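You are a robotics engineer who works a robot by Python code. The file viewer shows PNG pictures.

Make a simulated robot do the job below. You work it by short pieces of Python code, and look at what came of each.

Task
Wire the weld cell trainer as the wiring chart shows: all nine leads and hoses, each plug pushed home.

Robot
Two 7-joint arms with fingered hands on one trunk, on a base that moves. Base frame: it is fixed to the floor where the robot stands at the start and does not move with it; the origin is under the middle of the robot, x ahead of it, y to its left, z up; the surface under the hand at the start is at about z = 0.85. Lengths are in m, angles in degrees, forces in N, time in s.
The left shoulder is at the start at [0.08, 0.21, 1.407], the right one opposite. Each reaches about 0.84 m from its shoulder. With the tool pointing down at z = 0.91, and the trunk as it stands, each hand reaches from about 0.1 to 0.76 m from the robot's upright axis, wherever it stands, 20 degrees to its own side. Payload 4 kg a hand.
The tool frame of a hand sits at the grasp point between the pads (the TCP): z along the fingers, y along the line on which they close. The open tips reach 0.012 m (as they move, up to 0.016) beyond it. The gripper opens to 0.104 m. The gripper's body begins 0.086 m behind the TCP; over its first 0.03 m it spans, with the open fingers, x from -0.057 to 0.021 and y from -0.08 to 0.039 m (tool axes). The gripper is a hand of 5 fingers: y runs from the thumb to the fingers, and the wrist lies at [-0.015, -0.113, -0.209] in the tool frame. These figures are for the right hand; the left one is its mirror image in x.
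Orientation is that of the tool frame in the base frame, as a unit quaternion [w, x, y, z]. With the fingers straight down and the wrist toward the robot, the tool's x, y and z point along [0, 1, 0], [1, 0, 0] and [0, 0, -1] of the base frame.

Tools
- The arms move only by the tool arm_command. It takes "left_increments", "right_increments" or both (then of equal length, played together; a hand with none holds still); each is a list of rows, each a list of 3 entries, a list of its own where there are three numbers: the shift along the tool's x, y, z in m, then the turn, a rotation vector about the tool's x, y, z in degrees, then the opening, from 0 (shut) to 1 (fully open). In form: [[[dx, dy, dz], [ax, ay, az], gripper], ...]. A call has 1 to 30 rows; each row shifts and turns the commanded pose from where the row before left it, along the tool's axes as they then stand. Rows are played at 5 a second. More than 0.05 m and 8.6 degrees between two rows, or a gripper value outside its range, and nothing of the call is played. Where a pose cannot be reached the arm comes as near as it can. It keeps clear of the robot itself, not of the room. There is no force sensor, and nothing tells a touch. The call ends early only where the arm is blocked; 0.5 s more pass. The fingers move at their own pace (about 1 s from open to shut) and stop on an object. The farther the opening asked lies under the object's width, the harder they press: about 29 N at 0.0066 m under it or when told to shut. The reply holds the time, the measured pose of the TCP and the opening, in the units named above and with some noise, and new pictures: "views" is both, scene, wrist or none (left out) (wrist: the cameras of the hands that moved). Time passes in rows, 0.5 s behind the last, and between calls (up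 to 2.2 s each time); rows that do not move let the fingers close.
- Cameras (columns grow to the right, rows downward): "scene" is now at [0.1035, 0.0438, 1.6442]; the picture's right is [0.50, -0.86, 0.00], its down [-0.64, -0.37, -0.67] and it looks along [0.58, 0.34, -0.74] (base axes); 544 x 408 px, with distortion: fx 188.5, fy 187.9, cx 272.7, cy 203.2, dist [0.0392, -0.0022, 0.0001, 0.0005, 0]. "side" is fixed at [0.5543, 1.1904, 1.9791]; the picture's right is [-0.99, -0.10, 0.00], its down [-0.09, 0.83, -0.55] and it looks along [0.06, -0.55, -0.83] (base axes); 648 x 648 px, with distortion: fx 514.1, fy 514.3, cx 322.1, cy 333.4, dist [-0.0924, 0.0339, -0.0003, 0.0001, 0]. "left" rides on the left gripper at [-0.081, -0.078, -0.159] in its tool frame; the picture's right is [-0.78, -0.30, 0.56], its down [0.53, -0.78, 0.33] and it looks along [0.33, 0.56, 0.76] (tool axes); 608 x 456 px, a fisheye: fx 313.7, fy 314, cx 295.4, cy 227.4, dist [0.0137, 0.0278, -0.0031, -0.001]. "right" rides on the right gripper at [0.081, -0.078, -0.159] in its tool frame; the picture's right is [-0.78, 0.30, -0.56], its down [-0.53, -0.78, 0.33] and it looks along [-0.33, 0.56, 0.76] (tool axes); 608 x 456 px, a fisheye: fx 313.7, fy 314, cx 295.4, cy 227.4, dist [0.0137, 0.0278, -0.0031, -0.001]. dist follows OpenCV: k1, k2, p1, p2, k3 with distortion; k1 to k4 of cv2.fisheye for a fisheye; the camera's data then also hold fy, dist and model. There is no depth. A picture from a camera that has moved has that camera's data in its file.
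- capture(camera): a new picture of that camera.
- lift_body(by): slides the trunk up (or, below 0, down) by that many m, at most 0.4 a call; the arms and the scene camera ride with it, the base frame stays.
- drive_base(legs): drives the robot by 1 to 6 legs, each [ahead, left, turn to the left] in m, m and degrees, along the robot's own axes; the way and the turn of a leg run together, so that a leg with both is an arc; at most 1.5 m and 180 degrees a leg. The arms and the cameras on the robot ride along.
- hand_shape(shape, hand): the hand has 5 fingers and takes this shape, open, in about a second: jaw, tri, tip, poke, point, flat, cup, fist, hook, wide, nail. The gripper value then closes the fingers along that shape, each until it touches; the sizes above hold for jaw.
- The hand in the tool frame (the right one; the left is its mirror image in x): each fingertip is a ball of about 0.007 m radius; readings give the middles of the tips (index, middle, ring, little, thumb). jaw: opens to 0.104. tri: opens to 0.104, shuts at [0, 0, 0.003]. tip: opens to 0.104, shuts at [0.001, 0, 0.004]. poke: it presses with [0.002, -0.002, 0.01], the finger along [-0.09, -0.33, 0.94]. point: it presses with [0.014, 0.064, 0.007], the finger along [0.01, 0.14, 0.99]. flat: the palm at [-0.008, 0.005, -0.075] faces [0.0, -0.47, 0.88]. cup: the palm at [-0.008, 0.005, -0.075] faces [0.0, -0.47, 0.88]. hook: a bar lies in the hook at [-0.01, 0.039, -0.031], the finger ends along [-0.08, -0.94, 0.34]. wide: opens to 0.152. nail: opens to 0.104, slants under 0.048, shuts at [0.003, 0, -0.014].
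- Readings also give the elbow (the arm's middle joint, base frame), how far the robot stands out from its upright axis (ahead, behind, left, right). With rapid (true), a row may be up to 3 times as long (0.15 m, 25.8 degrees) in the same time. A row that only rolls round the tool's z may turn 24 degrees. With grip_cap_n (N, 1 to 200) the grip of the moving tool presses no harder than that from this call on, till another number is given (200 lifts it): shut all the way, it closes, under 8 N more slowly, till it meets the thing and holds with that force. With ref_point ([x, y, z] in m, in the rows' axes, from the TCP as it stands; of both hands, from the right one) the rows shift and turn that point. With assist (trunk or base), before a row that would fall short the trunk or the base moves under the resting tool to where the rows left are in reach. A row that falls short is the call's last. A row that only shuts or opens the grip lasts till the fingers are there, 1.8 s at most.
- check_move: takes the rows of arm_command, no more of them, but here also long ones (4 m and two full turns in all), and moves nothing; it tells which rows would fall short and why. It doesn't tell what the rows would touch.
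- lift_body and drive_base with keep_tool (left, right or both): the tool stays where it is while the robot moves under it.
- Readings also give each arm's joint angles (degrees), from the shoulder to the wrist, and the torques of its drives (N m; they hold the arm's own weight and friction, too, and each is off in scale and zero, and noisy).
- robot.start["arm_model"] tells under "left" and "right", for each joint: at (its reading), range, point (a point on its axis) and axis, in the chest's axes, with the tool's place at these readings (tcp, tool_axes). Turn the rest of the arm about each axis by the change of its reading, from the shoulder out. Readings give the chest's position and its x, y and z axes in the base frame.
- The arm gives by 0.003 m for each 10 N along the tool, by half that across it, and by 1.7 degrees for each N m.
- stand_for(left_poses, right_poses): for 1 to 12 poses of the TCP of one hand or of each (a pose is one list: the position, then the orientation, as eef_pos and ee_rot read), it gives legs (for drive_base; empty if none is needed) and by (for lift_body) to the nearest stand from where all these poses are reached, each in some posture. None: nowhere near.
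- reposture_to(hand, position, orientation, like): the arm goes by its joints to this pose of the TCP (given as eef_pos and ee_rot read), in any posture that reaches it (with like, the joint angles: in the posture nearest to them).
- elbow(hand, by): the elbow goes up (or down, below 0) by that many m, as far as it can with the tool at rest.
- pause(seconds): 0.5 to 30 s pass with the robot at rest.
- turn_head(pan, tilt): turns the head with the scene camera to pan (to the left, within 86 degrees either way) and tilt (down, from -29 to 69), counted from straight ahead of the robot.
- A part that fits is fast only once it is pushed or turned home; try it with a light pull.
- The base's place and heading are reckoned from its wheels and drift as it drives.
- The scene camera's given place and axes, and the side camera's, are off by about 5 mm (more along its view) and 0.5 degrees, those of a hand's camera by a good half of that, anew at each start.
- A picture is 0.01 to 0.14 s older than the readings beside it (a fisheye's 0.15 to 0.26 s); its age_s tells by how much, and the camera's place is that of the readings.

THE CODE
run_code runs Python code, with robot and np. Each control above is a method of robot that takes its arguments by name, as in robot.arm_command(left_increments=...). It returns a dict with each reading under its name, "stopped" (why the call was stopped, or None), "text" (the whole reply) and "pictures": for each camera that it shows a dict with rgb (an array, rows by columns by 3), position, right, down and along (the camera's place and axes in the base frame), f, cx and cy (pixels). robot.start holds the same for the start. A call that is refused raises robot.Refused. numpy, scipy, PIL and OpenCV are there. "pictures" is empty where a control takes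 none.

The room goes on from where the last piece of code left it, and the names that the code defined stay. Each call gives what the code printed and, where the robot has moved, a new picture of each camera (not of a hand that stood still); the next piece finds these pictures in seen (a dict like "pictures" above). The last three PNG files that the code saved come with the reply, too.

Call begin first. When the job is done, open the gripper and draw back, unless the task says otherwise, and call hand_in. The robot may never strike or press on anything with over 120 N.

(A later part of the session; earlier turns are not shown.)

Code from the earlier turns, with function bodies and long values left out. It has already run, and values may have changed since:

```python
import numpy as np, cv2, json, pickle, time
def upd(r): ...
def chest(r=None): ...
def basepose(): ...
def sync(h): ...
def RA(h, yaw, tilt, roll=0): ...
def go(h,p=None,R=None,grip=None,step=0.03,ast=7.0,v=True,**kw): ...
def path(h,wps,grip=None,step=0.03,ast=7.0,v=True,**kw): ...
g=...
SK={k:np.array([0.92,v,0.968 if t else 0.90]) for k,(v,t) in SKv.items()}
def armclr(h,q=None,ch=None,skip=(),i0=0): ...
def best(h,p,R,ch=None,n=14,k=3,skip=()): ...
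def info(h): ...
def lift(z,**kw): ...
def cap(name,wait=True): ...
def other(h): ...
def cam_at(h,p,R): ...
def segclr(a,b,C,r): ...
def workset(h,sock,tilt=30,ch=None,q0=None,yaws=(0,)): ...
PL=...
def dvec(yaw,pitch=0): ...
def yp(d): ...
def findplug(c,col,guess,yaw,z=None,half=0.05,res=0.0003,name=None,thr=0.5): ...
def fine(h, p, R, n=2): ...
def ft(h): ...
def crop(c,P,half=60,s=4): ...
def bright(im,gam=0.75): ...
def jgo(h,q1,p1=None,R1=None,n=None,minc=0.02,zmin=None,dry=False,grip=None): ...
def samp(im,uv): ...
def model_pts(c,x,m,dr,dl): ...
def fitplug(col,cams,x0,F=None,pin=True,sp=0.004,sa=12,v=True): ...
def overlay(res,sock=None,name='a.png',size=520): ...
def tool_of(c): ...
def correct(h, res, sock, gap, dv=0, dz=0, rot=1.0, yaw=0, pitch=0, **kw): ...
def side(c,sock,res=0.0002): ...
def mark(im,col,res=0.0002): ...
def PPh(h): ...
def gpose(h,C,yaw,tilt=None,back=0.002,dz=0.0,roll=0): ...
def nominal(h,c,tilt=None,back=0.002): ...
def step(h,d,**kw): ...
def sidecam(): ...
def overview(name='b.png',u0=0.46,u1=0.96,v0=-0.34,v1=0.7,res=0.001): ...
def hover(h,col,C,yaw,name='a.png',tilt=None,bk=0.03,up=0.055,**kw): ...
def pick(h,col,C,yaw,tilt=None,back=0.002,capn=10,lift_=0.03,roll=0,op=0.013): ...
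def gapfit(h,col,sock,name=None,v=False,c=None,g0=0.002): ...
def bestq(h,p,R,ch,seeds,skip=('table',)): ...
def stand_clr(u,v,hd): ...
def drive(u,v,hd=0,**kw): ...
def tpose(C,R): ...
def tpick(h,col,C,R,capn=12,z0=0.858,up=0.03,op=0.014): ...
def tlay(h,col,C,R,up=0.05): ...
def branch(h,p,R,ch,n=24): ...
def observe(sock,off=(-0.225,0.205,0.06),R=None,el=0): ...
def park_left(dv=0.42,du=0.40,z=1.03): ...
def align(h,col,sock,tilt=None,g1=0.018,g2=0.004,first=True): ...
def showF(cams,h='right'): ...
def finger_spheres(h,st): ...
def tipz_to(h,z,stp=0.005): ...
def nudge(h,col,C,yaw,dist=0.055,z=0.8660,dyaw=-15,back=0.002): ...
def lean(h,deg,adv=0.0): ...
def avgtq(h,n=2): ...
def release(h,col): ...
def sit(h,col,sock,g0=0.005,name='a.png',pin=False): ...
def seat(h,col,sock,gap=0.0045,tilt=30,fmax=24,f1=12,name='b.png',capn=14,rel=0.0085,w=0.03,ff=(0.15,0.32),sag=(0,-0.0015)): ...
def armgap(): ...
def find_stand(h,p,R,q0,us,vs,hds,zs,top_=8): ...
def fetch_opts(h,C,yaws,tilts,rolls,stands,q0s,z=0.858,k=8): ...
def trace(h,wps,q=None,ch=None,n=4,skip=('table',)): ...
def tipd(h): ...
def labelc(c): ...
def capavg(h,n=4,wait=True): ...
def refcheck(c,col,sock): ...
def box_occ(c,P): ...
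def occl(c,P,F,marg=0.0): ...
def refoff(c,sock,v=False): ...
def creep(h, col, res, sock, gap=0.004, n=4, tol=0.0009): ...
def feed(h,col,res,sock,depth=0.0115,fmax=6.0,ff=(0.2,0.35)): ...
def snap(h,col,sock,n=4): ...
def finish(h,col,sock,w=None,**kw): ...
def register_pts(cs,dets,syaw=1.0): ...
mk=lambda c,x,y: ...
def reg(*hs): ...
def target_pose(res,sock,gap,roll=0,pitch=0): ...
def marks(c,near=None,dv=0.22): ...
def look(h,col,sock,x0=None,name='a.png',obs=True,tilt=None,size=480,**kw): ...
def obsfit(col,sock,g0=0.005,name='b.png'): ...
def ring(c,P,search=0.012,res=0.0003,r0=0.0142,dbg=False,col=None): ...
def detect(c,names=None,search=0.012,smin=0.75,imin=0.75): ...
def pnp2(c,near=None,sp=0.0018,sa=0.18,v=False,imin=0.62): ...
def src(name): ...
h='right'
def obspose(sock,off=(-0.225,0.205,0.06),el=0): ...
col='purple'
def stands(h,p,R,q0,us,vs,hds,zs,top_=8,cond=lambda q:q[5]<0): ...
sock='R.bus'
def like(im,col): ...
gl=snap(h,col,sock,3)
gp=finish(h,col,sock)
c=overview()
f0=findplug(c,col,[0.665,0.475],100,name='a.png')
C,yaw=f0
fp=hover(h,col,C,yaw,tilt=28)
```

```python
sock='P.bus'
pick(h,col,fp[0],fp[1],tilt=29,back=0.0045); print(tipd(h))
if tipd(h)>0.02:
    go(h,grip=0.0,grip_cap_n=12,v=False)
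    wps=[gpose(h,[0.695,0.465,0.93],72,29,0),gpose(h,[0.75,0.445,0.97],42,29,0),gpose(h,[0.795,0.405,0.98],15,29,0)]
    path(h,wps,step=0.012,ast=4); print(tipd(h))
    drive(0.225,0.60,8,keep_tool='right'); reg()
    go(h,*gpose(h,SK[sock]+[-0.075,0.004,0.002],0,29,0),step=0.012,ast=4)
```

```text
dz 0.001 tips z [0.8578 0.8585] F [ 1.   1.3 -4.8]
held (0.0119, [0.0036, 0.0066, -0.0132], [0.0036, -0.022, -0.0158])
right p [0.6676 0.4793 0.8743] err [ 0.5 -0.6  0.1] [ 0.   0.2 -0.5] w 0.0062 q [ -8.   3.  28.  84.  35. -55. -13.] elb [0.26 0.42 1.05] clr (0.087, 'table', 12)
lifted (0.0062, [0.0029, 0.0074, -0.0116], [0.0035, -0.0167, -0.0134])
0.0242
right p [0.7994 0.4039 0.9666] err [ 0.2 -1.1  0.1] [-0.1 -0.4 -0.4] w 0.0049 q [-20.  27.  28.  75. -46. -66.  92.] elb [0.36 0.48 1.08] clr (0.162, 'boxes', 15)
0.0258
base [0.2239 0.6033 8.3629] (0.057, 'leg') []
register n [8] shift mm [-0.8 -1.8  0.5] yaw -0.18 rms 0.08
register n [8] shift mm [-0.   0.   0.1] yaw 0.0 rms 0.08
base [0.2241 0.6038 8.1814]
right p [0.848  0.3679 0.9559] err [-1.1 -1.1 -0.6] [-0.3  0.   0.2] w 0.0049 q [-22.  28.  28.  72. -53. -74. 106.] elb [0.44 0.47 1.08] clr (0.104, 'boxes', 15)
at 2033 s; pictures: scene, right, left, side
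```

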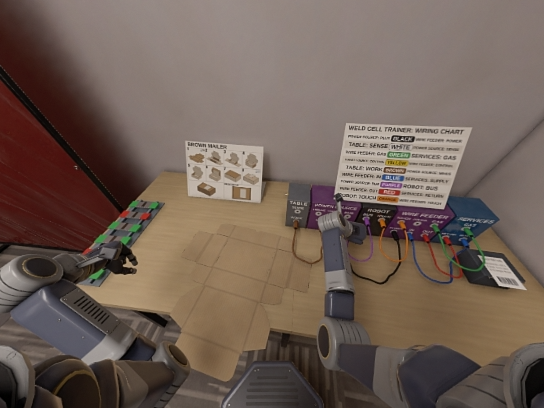

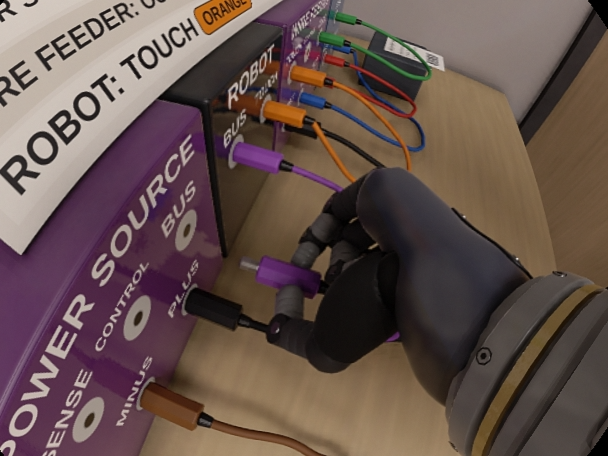

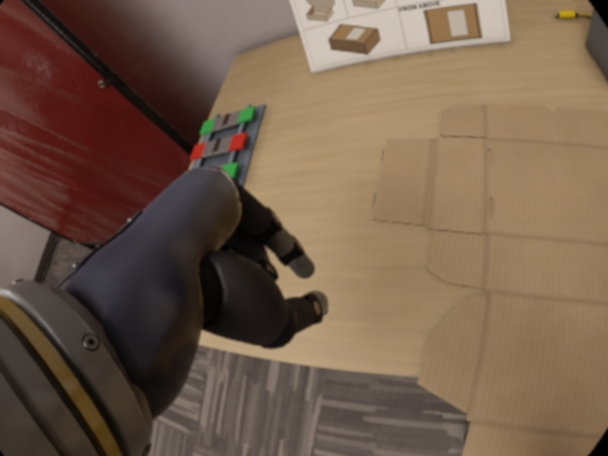

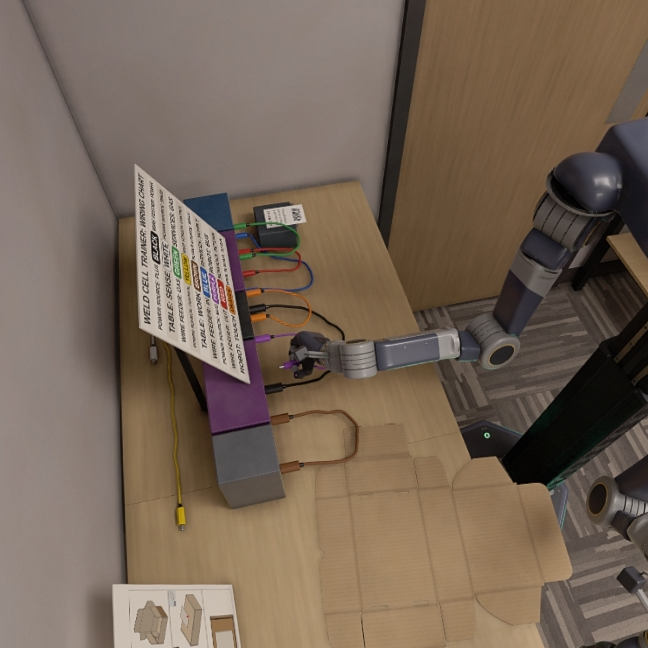

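```python
print(ft(h)); observe(sock,off=(-0.225,0.225,0.06),el=14); print(armgap())
g.inhand=None; c=pnp2(cap(h),sock); res=look(h,col,sock,x0=nominal(h,c,27,0.005),size=560)
```

```text
(0.0049, [0.0031, 0.0095, -0.0108], [0.0035, -0.0161, -0.0142])
way: clearance (0.146, 'card', 23) to other arm 0.022 lowest 1.081
left p [0.6958 0.5671 1.0784] err [ 0.8 -2.8 -2.3] [-0.1  0.1 -0.1] w 0.0087 q [ -31.   34.   28.   74.   41. -108.  107.] elb [0.41 0.75 1.1 ] clr (0.167, 'boxes', 15)
(0.025, (np.int64(33), np.int64(14)))
fit C [0.8495 0.3721 0.967 ] yaw 1.9 pitch 2.0 sd [0.3 0.3 0.6] [1.2 2.6] n [(28, 5), (17, 0)] dr,dl [-0.1  0.5 -0.4  0.1] rms 0.66
  tip-socket mm [-40.8   7.1   0. ] yp [1.9 2. ] in hand [ 3.1 -3.2  2.5] [ 0.891 -0.03   0.452] tips 0.0258 rings/marks [(7, 0), (2, 3)] off [ 1.3 -0.4 -1.5]
at 2039 s; pictures: scene, left, side, a.png
```

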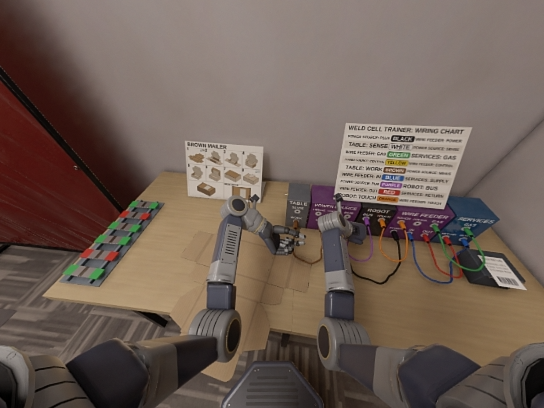

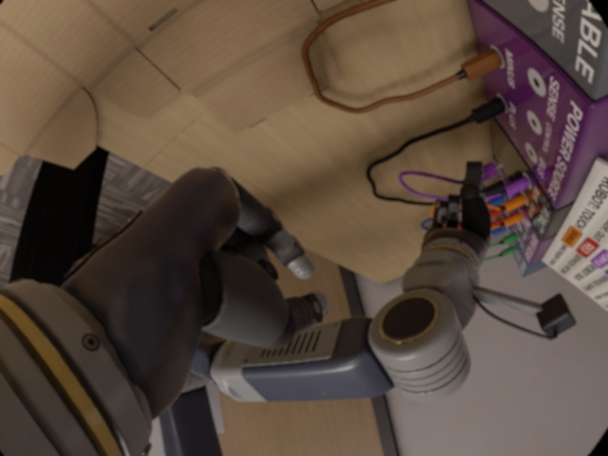

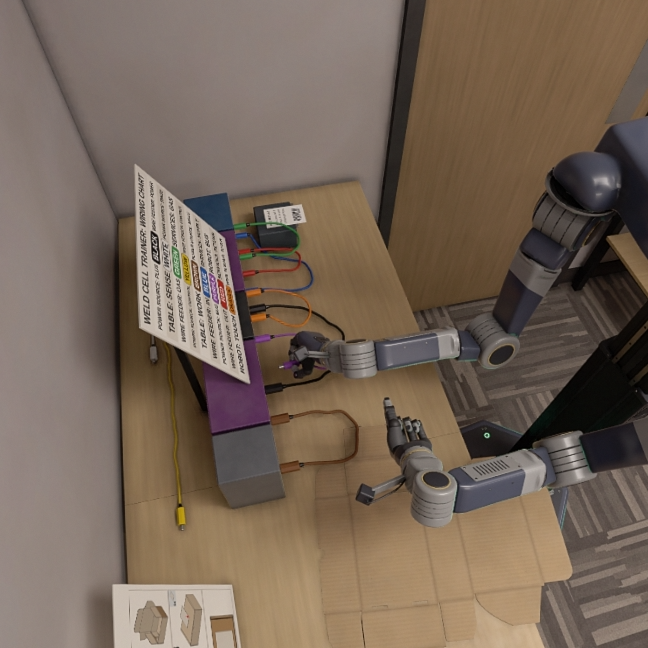

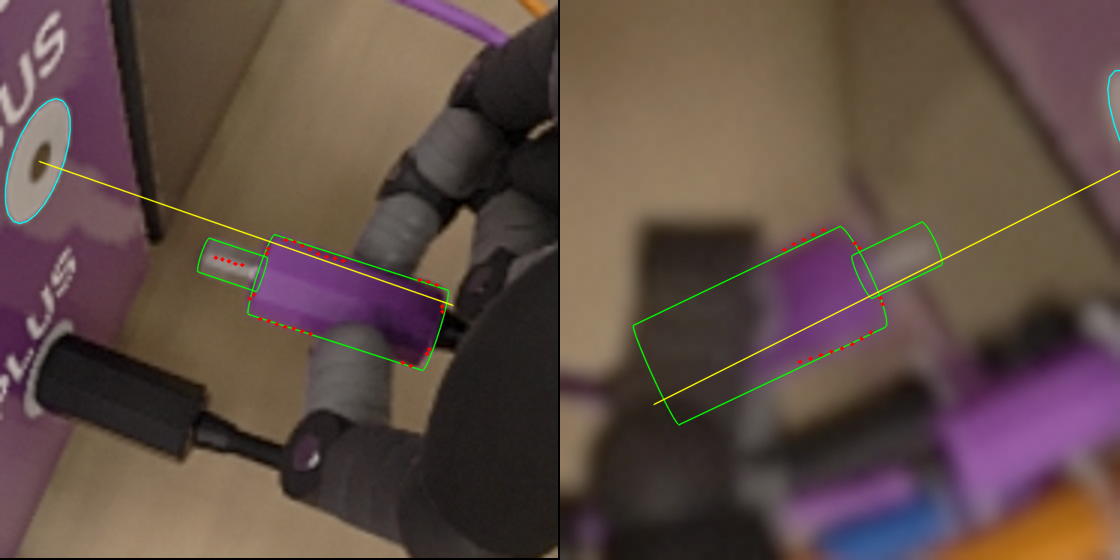

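```python
correct(h,res,sock,0.020,rot=0.5); res=look(h,col,sock,name='b.png',sp=0.002,sa=4)
res=creep(h,col,res,sock,gap=0.005,n=4); print(armclr(h,skip=('table',)),armgap(),ft(h))
```

```text
correct: turn 1.4 shift [20.5 -6.6  0.5]
right p [0.8692 0.361  0.9568] err [-0.4 -1.3 -0.2] [-0.1 -0.2 -0.2] w 0.0049 q [-19.  32.  28.  66. -55. -73. 106.] elb [0.46 0.48 1.09] clr (0.085, 'boxes', 12)
fit C [0.8692 0.3668 0.9703] yaw 0.4 pitch 0.4 sd [0.1 0.2 0.5] [0.9 2. ] n [(30, 5), (16, 0)] dr,dl [-0.2 -0.1  0.3 -0. ] rms 0.46
  tip-socket mm [-21.1   1.    2.6] yp [0.4 0.4] in hand [ 3.5 -3.9  1. ] [ 0.885 -0.024  0.465] tips 0.0258 rings/marks [(5, 0), (2, 1)] off [ 0.4  1.  -0.8]
  tip-socket mm [-15.7  -0.3  -0.6] yp [0.3 0. ] in hand [ 2.7 -3.1  2.5] [ 0.882 -0.021  0.471] tips 0.0258 rings/marks [(3, 5), (3, 1)] off [-0.5  0.4 -1.3]
  tip-socket mm [-8.5  0.1 -0.3] yp [1.1 1.2] in hand [ 3.  -3.   3.3] [ 0.891 -0.037  0.453] tips 0.0258 rings/marks [(3, 5), (2, 1)] off [-0.1  0.1 -1.4]
  tip-socket mm [-4.9 -0.   0.8] yp [0.4 1.5] in hand [ 3.5 -3.5  2.1] [ 0.893 -0.025  0.449] tips 0.0258 rings/marks [(3, 5), (2, 0)] off [ 1.5  0.7 -1.4]
(0.033, 'boxes', 0) (0.038, (np.int64(33), np.int64(27))) (0.0049, [0.0031, 0.0095, -0.0108], [0.0035, -0.0161, -0.0142])
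at 2045 s; pictures: scene, right, side, b.png, a.png
```

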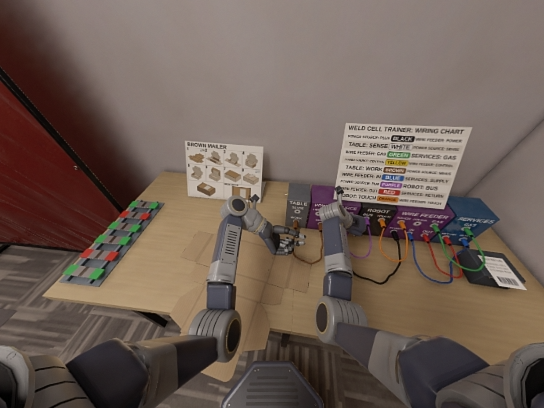

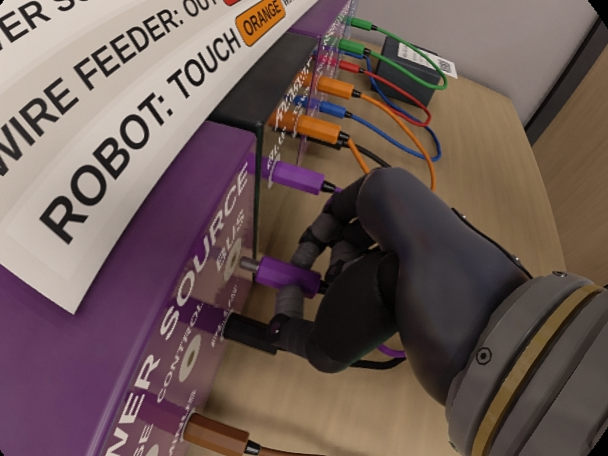

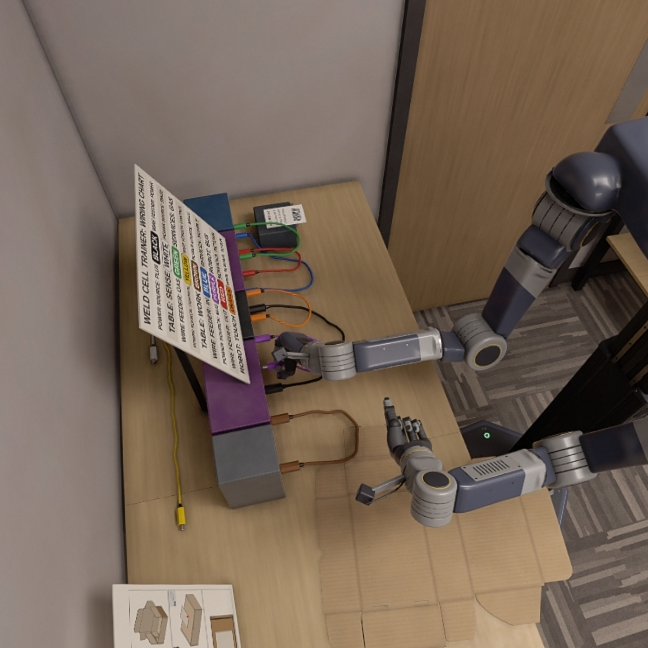

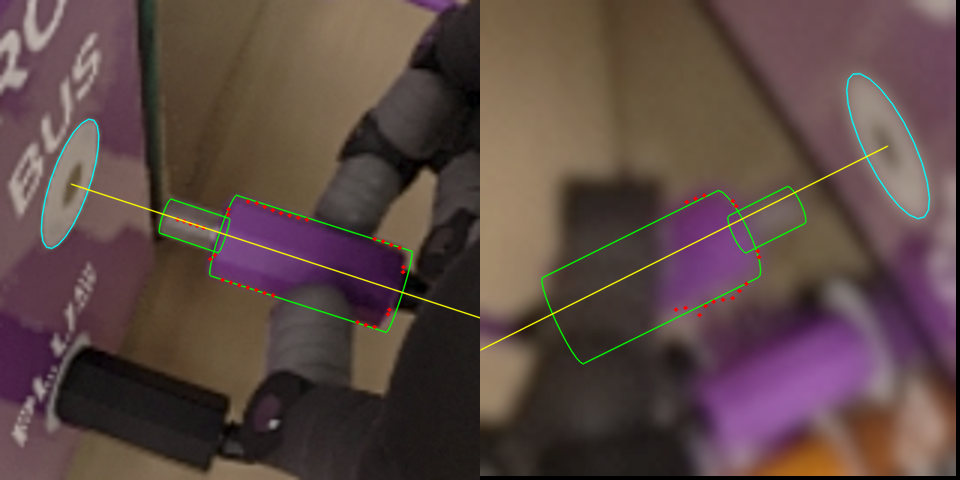

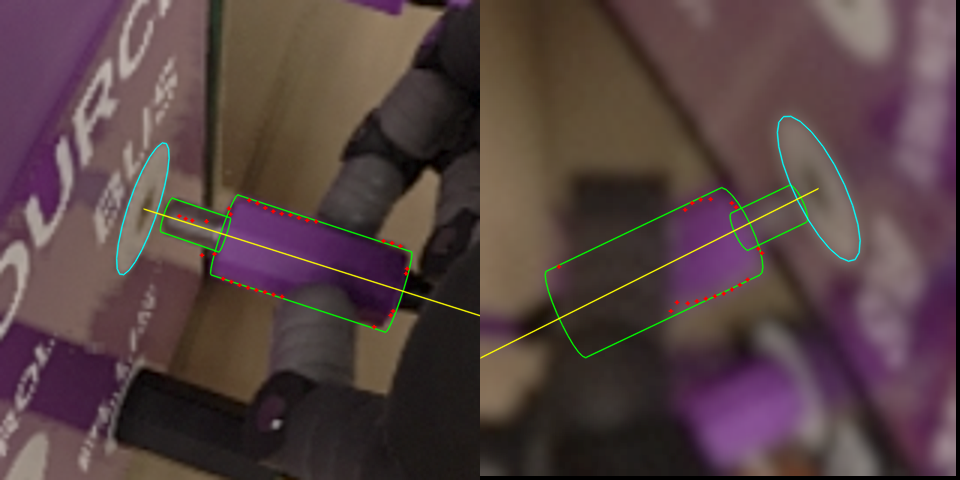

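```python
d=feed(h,col,res,sock,depth=0.0095); gl,r=obsfit(col,sock)
if 0.002<gl<0.007 and d>0.005: gl=snap(h,col,sock,3)
print(gl,armclr(h,skip=('table',)))
```

```text
feed [(-0.5, 2.0, 0.4, -0.4), (0.3, 1.4, -0.5, 0.5), (3.0, 1.3, 0.1, 0.7), (4.1, 1.2, 0.5, 1.8), (4.1, 0.9, 0.4, 1.3), (6.1, 0.4, 0.9, 1.4), (7.0, 0.7, 0.5, 3.3), (8.2, 0.7, -0.3, 4.0), (8.9, 1.3, 2.8, 5.7), (10.1, 0.2, 0.6, 7.1)] 0.0259
  obs front [-4.3 -0.5  1.6] pitch 1.9
  obs front [ 1.8 -0.1  0.6] pitch -0.4
  +F [-1.8  0.4  0.9] 0.0253
-0.0017808613233409876 (0.017, 'boxes', 0)
at 2055 s; pictures: scene, right, side, b.png
```

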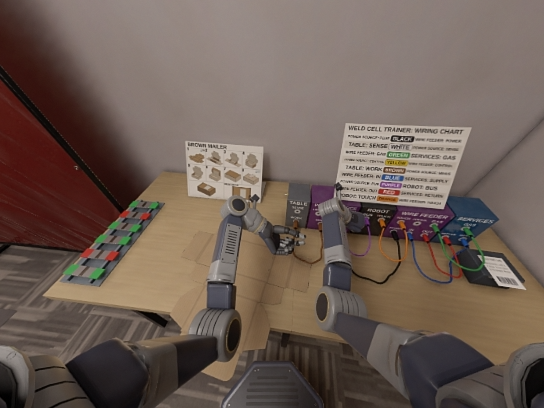

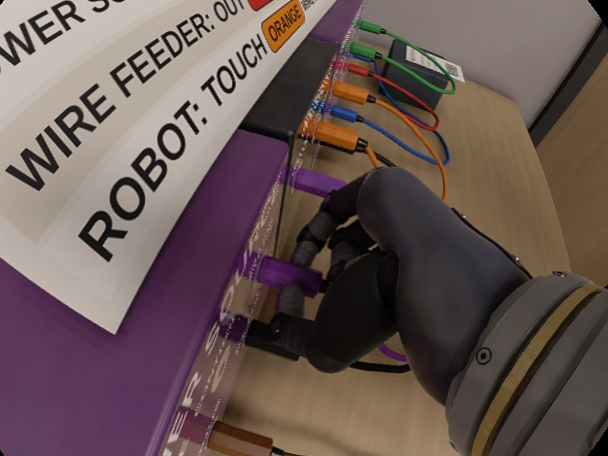

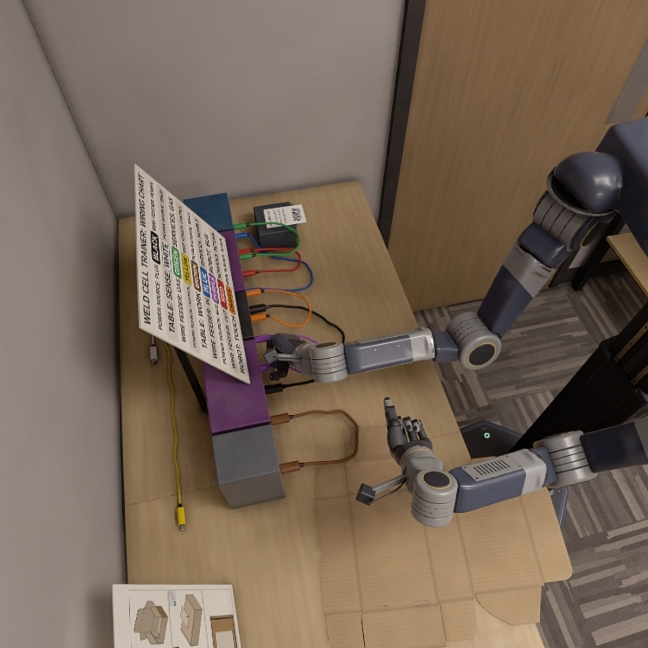

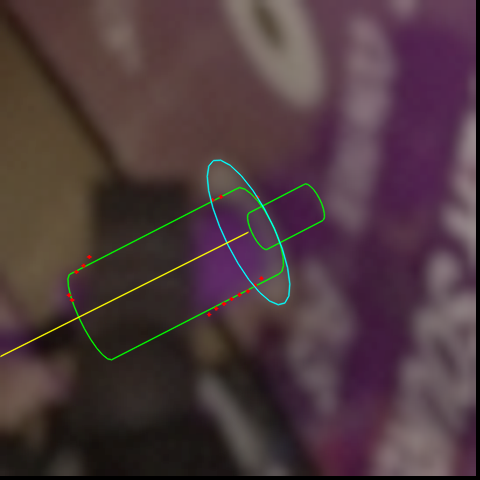

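```python
gp=finish(h,col,sock); print(gp,g.seated); info(h); print(armgap())
```

```text
fit C [0.9018 0.3668 0.9694] yaw 2.1 pitch 0.4 sd [0.2 0.1 0.1] [0.6 0.9] n [(46, 0), (46, 0)] dr,dl [-0.4 -0.6 -0.8 -0.8] rms 0.51
  front [-0.5  1.4  1.5] tail [-35.9   0.1   1.3]
push dp [ 2.6 -0.5 -0.7] cmd [4.  0.1 0.3] F [1.3 0.5 0.6] gap 0.3
push dp [ 3.6 -1.1 -1.1] cmd [6.  0.2 0.4] F [4.4 1.  3. ] gap 0.1
push dp [ 3.8 -1.3 -1.1] cmd [8.  0.2 0.5] F [5.3 1.7 4.4] gap -0.5
push dp [ 3.9 -1.4 -1.1] cmd [10.   0.3  0.6] F [8.1 1.8 5.1] gap -0.1
push dp [ 2.9 -0.9 -0.9] cmd [12.   0.4  0.8] F [10.3  2.2  7.5] gap -0.4
end dp [ 3.2 -1.9 -2.8] cmd [14.   0.4  0.8] F [12.8  2.9  8.3] gap -0.6 w 0.0024 0.0042
gap pushed -0.8 after 0.7
0.7 {'S.supply': 'blue', 'W.in': 'blue', 'S.return': 'red', 'W.out': 'red', 'P.plus': 'black', 'W.power': 'black', 'T.work': 'brown', 'P.minus': 'brown', 'W.gas': 'green', 'S.gas': 'green', 'W.touch': 'orange', 'R.touch': 'orange', 'R.bus': 'purple', 'P.bus': 'purple'}
right p [0.8618 0.367  1.0067] err [-0.1  0.3 -2.3] [-0. -0. -0.] w 0.0266 q [-20.  32.  27.  76. -53. -78. 100.] elb [0.45 0.48 1.09] clr (0.114, 'boxes', 12)
(0.054, (np.int64(33), np.int64(14)))
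at 2083 s; pictures: scene, right, side, a.png, b.png
```

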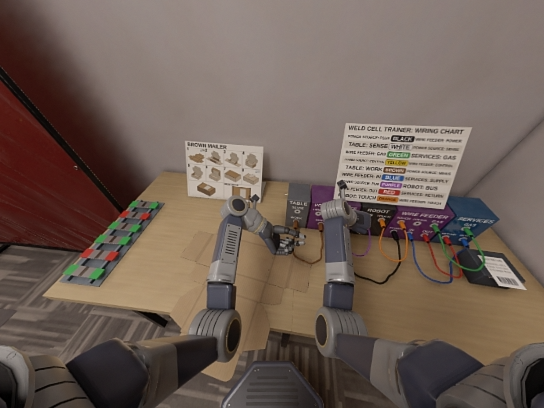

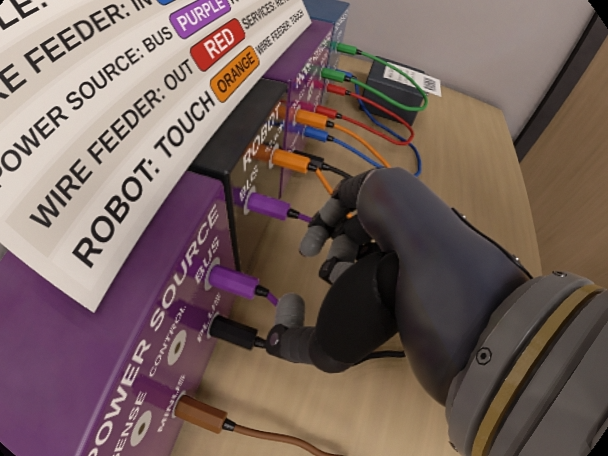

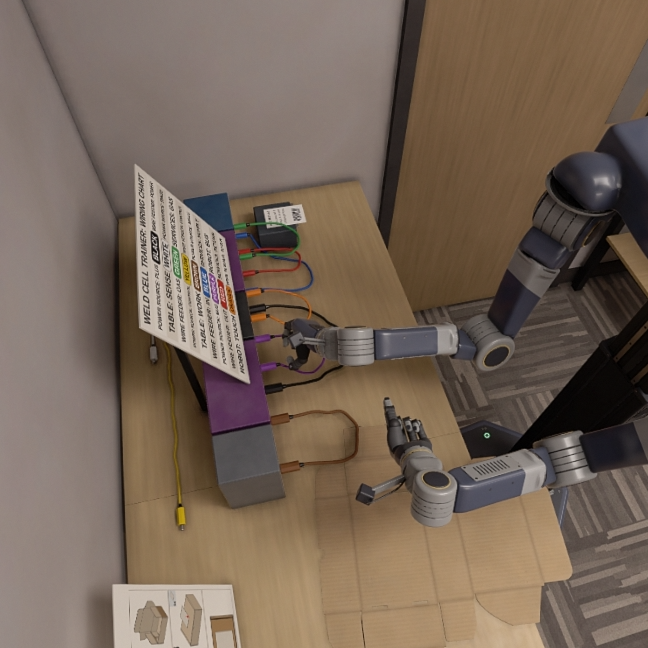

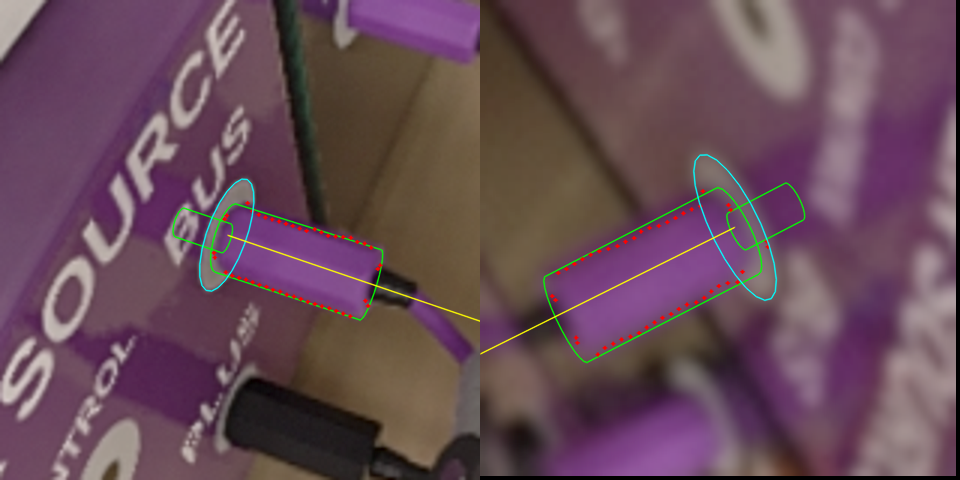

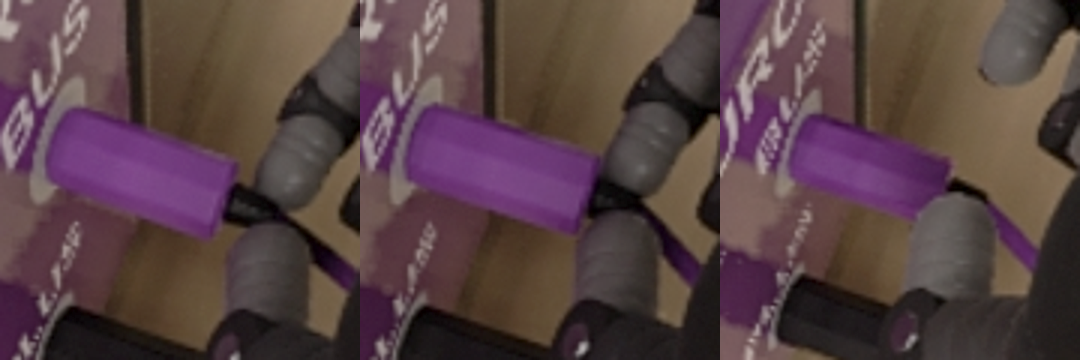

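```python
step(h,[-0.05,0,0.04]); park_left(dv=0.30,du=0.38,z=1.12)
for n in 'tpick tlay repost tpose hand_spheres clr armclr lift'.split():
    s=src(n); print('#',s[0] if s else None); print(s[1] if s else n)
c=overview(u0=0.9,u1=1.3,v0=-0.34,v1=0.9); print(findplug(c,'yellow',[1.147,0.622],90,name='a.png'))
```

```text
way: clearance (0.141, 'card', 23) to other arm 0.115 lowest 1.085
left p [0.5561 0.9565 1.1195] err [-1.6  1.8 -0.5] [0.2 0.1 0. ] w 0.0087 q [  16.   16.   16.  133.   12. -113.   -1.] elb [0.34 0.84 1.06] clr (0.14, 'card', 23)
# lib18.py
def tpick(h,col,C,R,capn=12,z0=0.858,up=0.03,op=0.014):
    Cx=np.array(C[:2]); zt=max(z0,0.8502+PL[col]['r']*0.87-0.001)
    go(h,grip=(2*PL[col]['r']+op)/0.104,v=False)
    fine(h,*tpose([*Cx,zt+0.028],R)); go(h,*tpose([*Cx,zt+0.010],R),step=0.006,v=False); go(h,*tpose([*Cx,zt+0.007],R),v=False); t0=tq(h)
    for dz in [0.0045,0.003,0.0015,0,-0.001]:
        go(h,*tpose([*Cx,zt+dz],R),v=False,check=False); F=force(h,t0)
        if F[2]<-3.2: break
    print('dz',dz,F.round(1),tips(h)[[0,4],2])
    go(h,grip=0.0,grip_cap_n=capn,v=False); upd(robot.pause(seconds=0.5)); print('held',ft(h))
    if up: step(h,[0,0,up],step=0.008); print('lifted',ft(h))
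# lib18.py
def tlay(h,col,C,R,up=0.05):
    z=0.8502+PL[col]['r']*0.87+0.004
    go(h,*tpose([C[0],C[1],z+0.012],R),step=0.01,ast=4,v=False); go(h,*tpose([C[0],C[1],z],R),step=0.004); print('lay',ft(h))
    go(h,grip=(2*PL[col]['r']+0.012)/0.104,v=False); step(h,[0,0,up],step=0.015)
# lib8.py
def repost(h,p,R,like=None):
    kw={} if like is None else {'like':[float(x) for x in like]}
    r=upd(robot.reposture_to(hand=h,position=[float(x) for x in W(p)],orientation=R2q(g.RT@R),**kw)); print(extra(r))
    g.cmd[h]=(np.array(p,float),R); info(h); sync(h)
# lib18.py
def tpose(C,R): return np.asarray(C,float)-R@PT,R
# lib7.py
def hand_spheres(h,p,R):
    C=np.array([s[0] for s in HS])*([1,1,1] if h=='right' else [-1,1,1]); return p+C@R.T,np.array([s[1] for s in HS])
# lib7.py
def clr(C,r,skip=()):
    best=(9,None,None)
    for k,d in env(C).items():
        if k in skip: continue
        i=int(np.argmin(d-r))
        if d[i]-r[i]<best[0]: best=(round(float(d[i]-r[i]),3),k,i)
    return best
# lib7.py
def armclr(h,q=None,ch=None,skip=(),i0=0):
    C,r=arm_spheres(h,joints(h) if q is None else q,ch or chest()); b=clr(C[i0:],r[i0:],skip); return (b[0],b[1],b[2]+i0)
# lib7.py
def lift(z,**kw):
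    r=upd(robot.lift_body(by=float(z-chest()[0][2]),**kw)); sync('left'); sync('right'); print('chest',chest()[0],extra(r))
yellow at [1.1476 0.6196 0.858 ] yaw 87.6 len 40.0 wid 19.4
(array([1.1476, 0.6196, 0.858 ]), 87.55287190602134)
at 2088 s; pictures: scene, right, left, side, b.png, a.png
```

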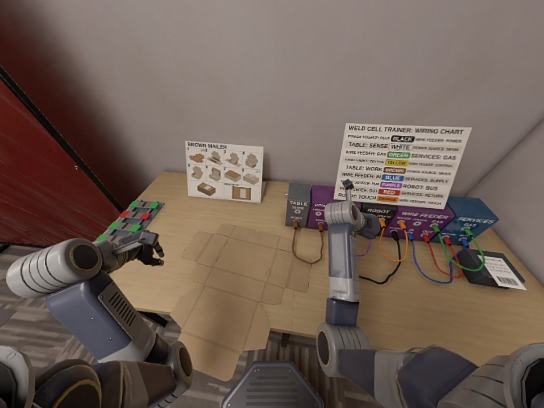

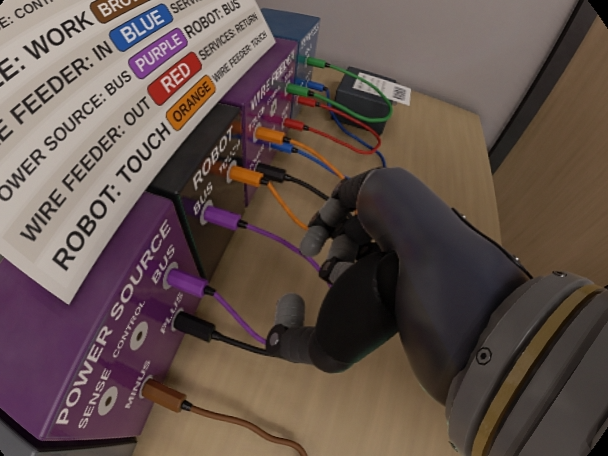

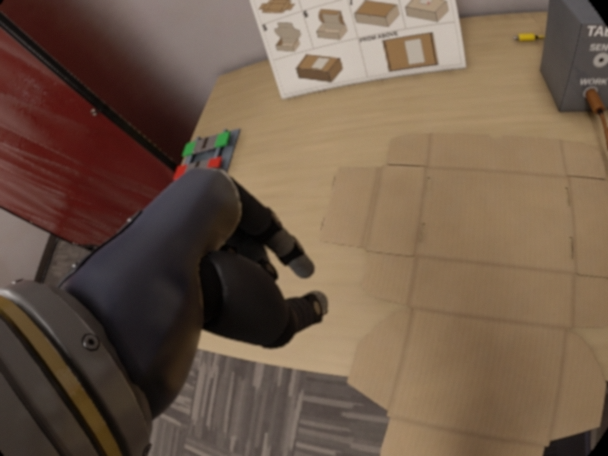

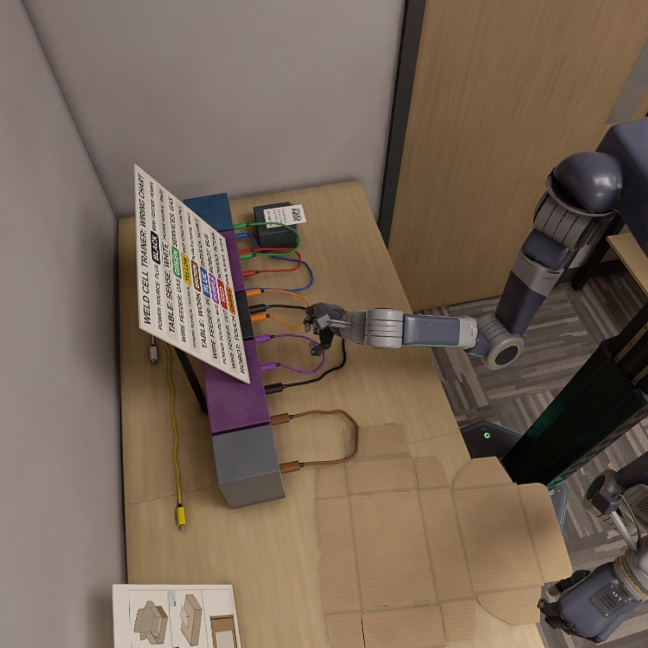

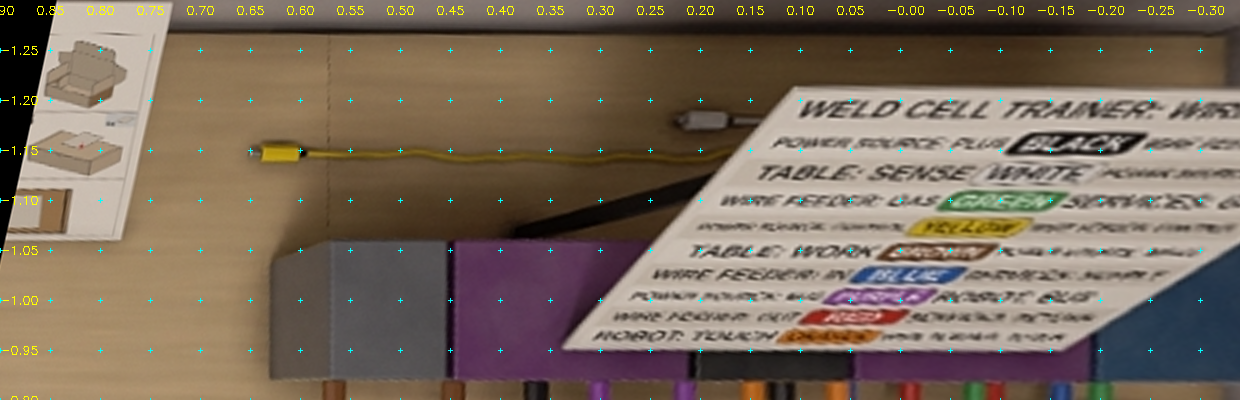

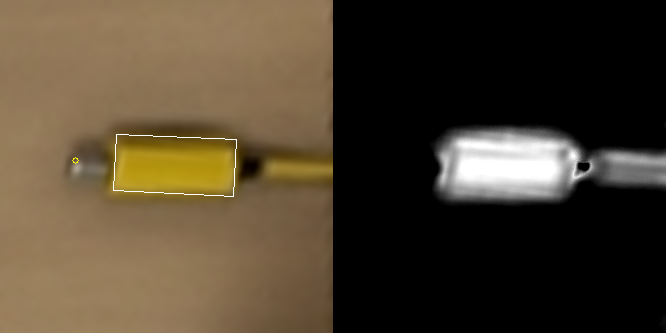

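```python
col='yellow'
go(h,*gpose(h,[0.74,0.45,1.09],55,10,0)); upd(robot.hand_shape(shape='tip',hand='right')); sync(h); go(h,grip=0.30,v=False)
drive(0.235,0.775,50)
path(h,[(np.array([0.76,0.86,1.04]),RA(h,85,10)),(np.array([0.785,0.52,0.99]),RA(h,70,10))]); reg(); print(armclr(h),armclr('left'))
```

```text
right p [0.7405 0.4477 1.0753] err [-0.  -1.3 -0.6] [ 0.3  0.2 -0.1] w 0.0266 q [-25.  21.  24. 112. -26. -96.  36.] elb [0.41 0.46 1.07] clr (0.166, 'table', 23)
base [ 0.2396  0.7733 51.1814] (0.051, 'leg') []
right p [0.7868 0.5175 0.9927] err [ 1.8 -2.5  2.7] [ 0.1 -0.1 -0.1] w 0.0288 q [ 34.  20.  72. 106.  10. -87. -33.] elb [0.54 0.75 1.07] clr (0.148, 'card', 23)
register n [7] shift mm [ -0.3 -15.3  -4.3] yaw 0.74 rms 8.35
register n [6] shift mm [-9.8  0.5  1. ] yaw -1.78 rms 0.08
base [ 0.2386  0.7708 50.1378]
(0.094, 'boxes', 1) (0.208, 'card', 23)
at 2102 s; pictures: scene, right, left, side
```

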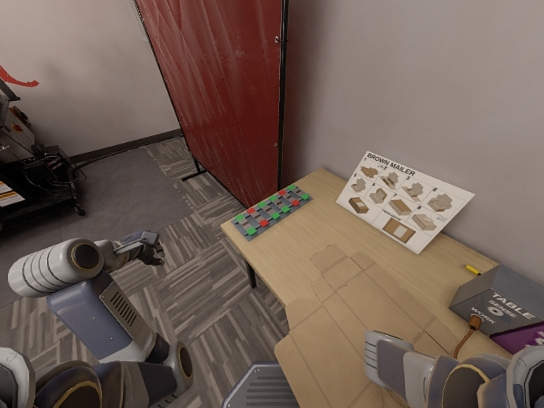

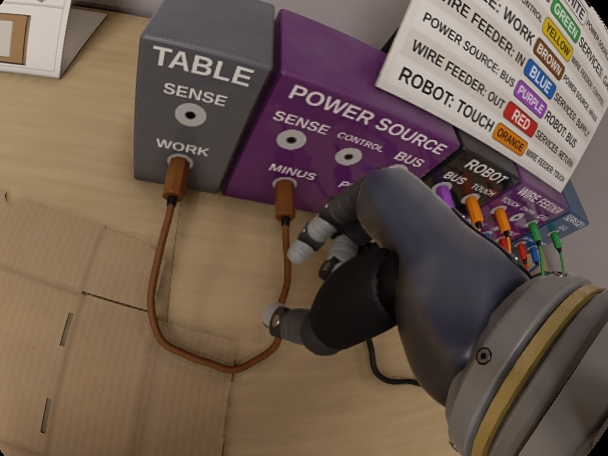

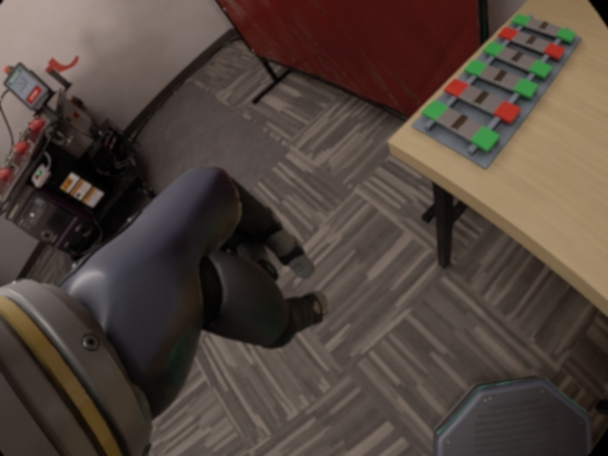

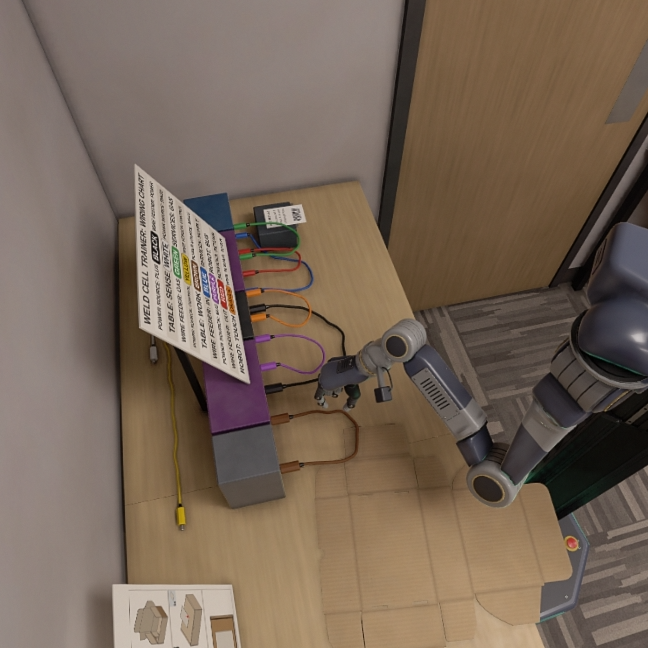

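```python
reg(); print(g.t, stand_clr(0.292,0.775,basepose()[2]))
drive(0.292,0.775,basepose()[2],keep_tool='right'); reg(); print(g.t,stand_clr(*basepose()))
Cy=np.array([1.147,0.627,0.858]); Ry=RA(h,100,-38,0)
wps=[(np.array([0.80,0.70,1.08]),RA(h,90,0)),(np.array([0.92,0.72,1.08]),RA(h,100,-25)),tpose([1.10,0.68,1.02],Ry),tpose(Cy+[0,0.01,0.07],Ry),tpose(Cy,Ry)]
print(chest()[0]); trace(h,wps)
ch=chest(); ch2=(ch[0]*[1,1,0]+[0,0,1.21],ch[1]); s=best(h,*tpose(Cy,Ry),ch=ch2,skip=('table',))
```

```text
register n [7] shift mm [-0.2 -0.1 -0. ] yaw -0.03 rms 0.07
register n [7] shift mm [-0. -0. -0.] yaw -0.0 rms 0.07
base [ 0.2388  0.7711 50.105 ]
[0.0443 0.0015 0.0023] (0.043, 'card')
base [ 0.2892  0.7745 50.305 ] (0.043, 'card') []
register n [7] shift mm [-0.3 -1.   1.5] yaw -0.13 rms 0.11
register n [7] shift mm [-0.1  0.1  0.2] yaw 0.01 rms 0.09
base [ 0.2899  0.7749 50.1849]
[0.0455 0.001  0.0006] (0.044, 'card')
[0.2896 0.7771 1.3505]
   [0.8  0.7  1.08] [  -2.    8.   59.  135.   -2. -102.  -10.] 0.0 (0.123, 'boxes', 0)
   [0.92 0.72 1.08] [  2.  27.  42. 110. -33. -86. -26.] 0.0 (0.08, 'boxes', 29)
   [1.1   0.682 1.023] [ 22.  46.  36.  61. -50. -54. -21.] 0.0 (0.053, 'boxes', 3)
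   [1.147 0.639 0.931] [ 37.  52.  33.  30. -62. -35.  -5.] 0.0 (0.041, 'boxes', 12)
   [1.147 0.629 0.861] [ 46.  56.  21.   5. -81. -27.  26.] 0.0043 (0.025, 'boxes', 14)
   m 42 [ 37.  52.  29.  44. -48. -46. -19.] elb [0.72 0.76 1.01] arm (0.026, 'boxes', 14) hand (0.027, 'boxes', 14)
   m 42 [ 43.  50.  12.  44. -38. -49. -13.] elb [0.72 0.73 1.  ] arm (0.026, 'boxes', 14) hand (0.027, 'boxes', 14)
   m 42 [ 35.  53.  34.  44. -51. -44. -20.] elb [0.72 0.77 1.01] arm (0.026, 'boxes', 14) hand (0.027, 'boxes', 14)
at 2105 s; pictures: scene, left, side
```

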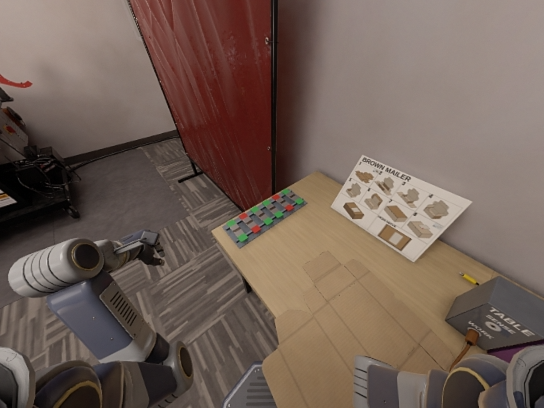

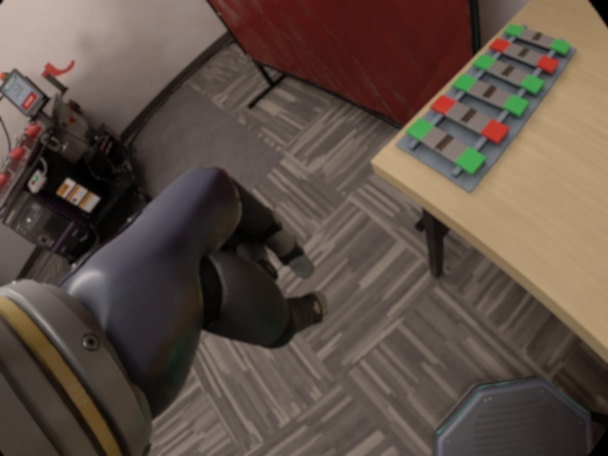

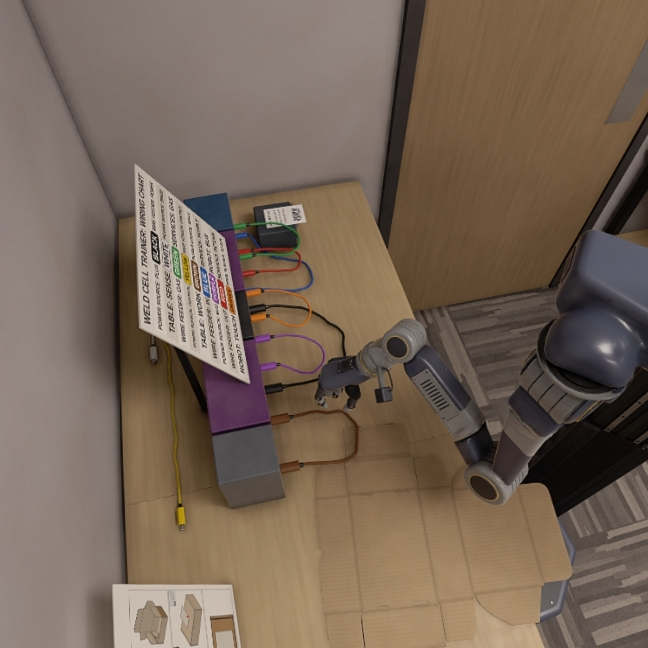

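```python
path(h,[(np.array([0.80,0.60,1.07]),RA(h,80,5)),(np.array([0.86,0.70,1.08]),RA(h,92,-8)),(np.array([0.95,0.715,1.06]),RA(h,100,-28))])
lift(1.22,keep_tool='right'); info(h); info('left')
wps=[tpose([1.03,0.70,1.01],Ry),tpose([1.11,0.67,0.98],Ry),tpose(Cy+[0,0.01,0.07],Ry),tpose(Cy+[0,0,0.03],Ry),tpose(Cy,Ry)]
trace(h,wps)
```

```text
right p [0.9494 0.7137 1.0618] err [-0.6 -1.3  1.8] [-0.1 -0.1  0.3] w 0.0288 q [  8.  26.  36. 103. -32. -80. -24.] elb [0.58 0.79 1.08] clr (0.148, 'boxes', 12)
chest [0.291  0.7766 1.2215] []
right p [0.9494 0.7141 1.0622] err [0. 0. 0.] [0. 0. 0.] w 0.0288 q [ 13.  47.  31. 106. -42. -97. -38.] elb [0.66 0.84 1.01] clr (0.092, 'table', 23)
left p [0.2989 1.2608 0.9876] err [0. 0. 0.] [0. 0. 0.] w 0.0087 q [  16.   16.   16.  133.   12. -113.   -1.] elb [0.21 1.03 0.93] clr (0.088, 'card', 23)
   [1.03  0.702 1.013] [ 17.  45.  29.  87. -45. -79. -31.] 0.0 (0.052, 'boxes', 29)
   [1.11  0.672 0.983] [ 27.  53.  29.  65. -45. -65. -28.] 0.0 (0.047, 'sign', 2)
   [1.147 0.639 0.931] [ 34.  55.  29.  50. -46. -54. -24.] 0.0 (0.041, 'boxes', 12)
   [1.147 0.629 0.891] [ 36.  52.  29.  47. -47. -48. -21.] 0.0 (0.027, 'boxes', 13)
   [1.147 0.629 0.861] [ 37.  51.  29.  42. -49. -44. -17.] 0.0 (0.027, 'boxes', 14)
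at 2111 s; pictures: scene, right, left, side
```

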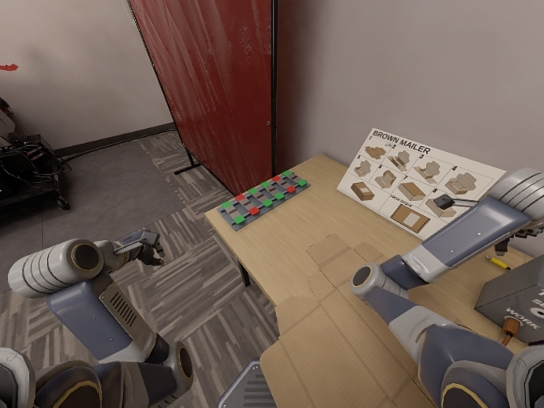

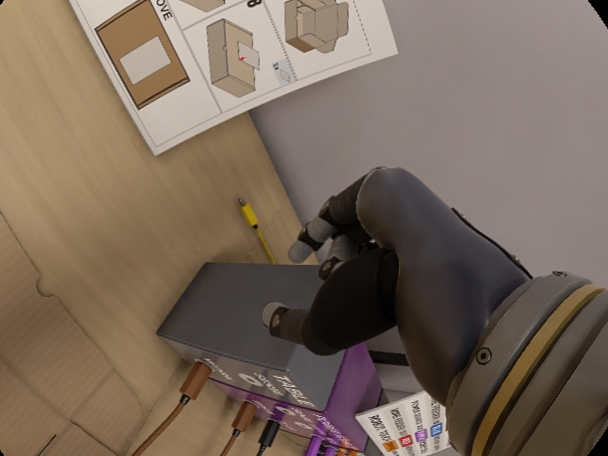

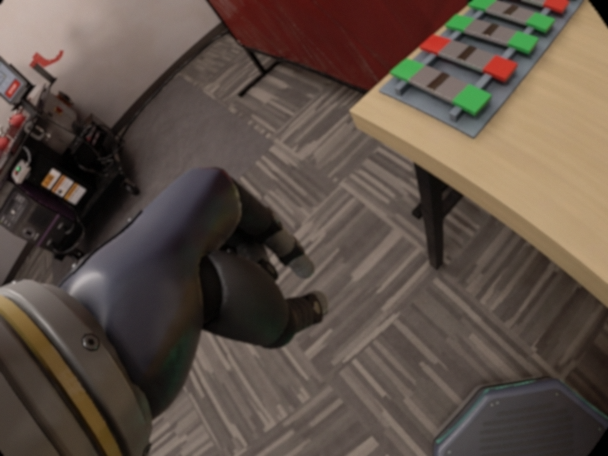

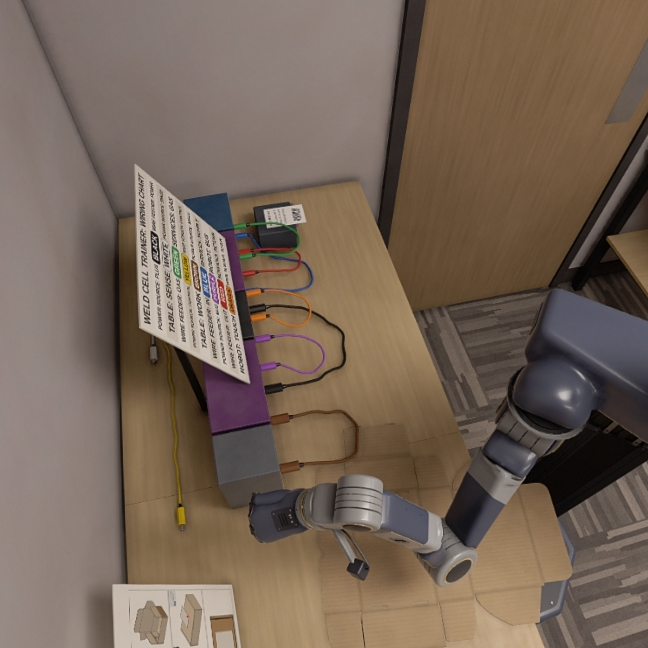

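```python
path(h,wps[:2],step=0.02); print(armclr(h))
go(h,*tpose(Cy+[-0.003,0.01,0.06],Ry),step=0.012); print(armclr(h,skip=('table',)))
c=cap(h); fy=findplug(c,col,[1.147,0.622],90,name='a.png'); print(fy)
```

```text
right p [1.1085 0.674  0.9809] err [-1.4  2.  -1.7] [ 0.1  0.2 -0.1] w 0.0288 q [ 27.  52.  28.  66. -45. -66. -28.] elb [0.71 0.8  1.03] clr (0.07, 'boxes', 12)
(0.047, 'boxes', 3)
right p [1.144  0.6399 0.918 ] err [ 0.   0.8 -2.6] [-0.   0.3 -0.1] w 0.0288 q [ 34.  53.  28.  51. -45. -53. -24.] elb [0.72 0.77 1.03] clr (0.037, 'boxes', 13)
(0.037, 'boxes', 13)
yellow at [1.1492 0.6199 0.858 ] yaw 90.8 len 45.4 wid 20.9
(array([1.1492, 0.6199, 0.858 ]), 90.81630243635438)
at 2116 s; pictures: scene, right, side, a.png
```

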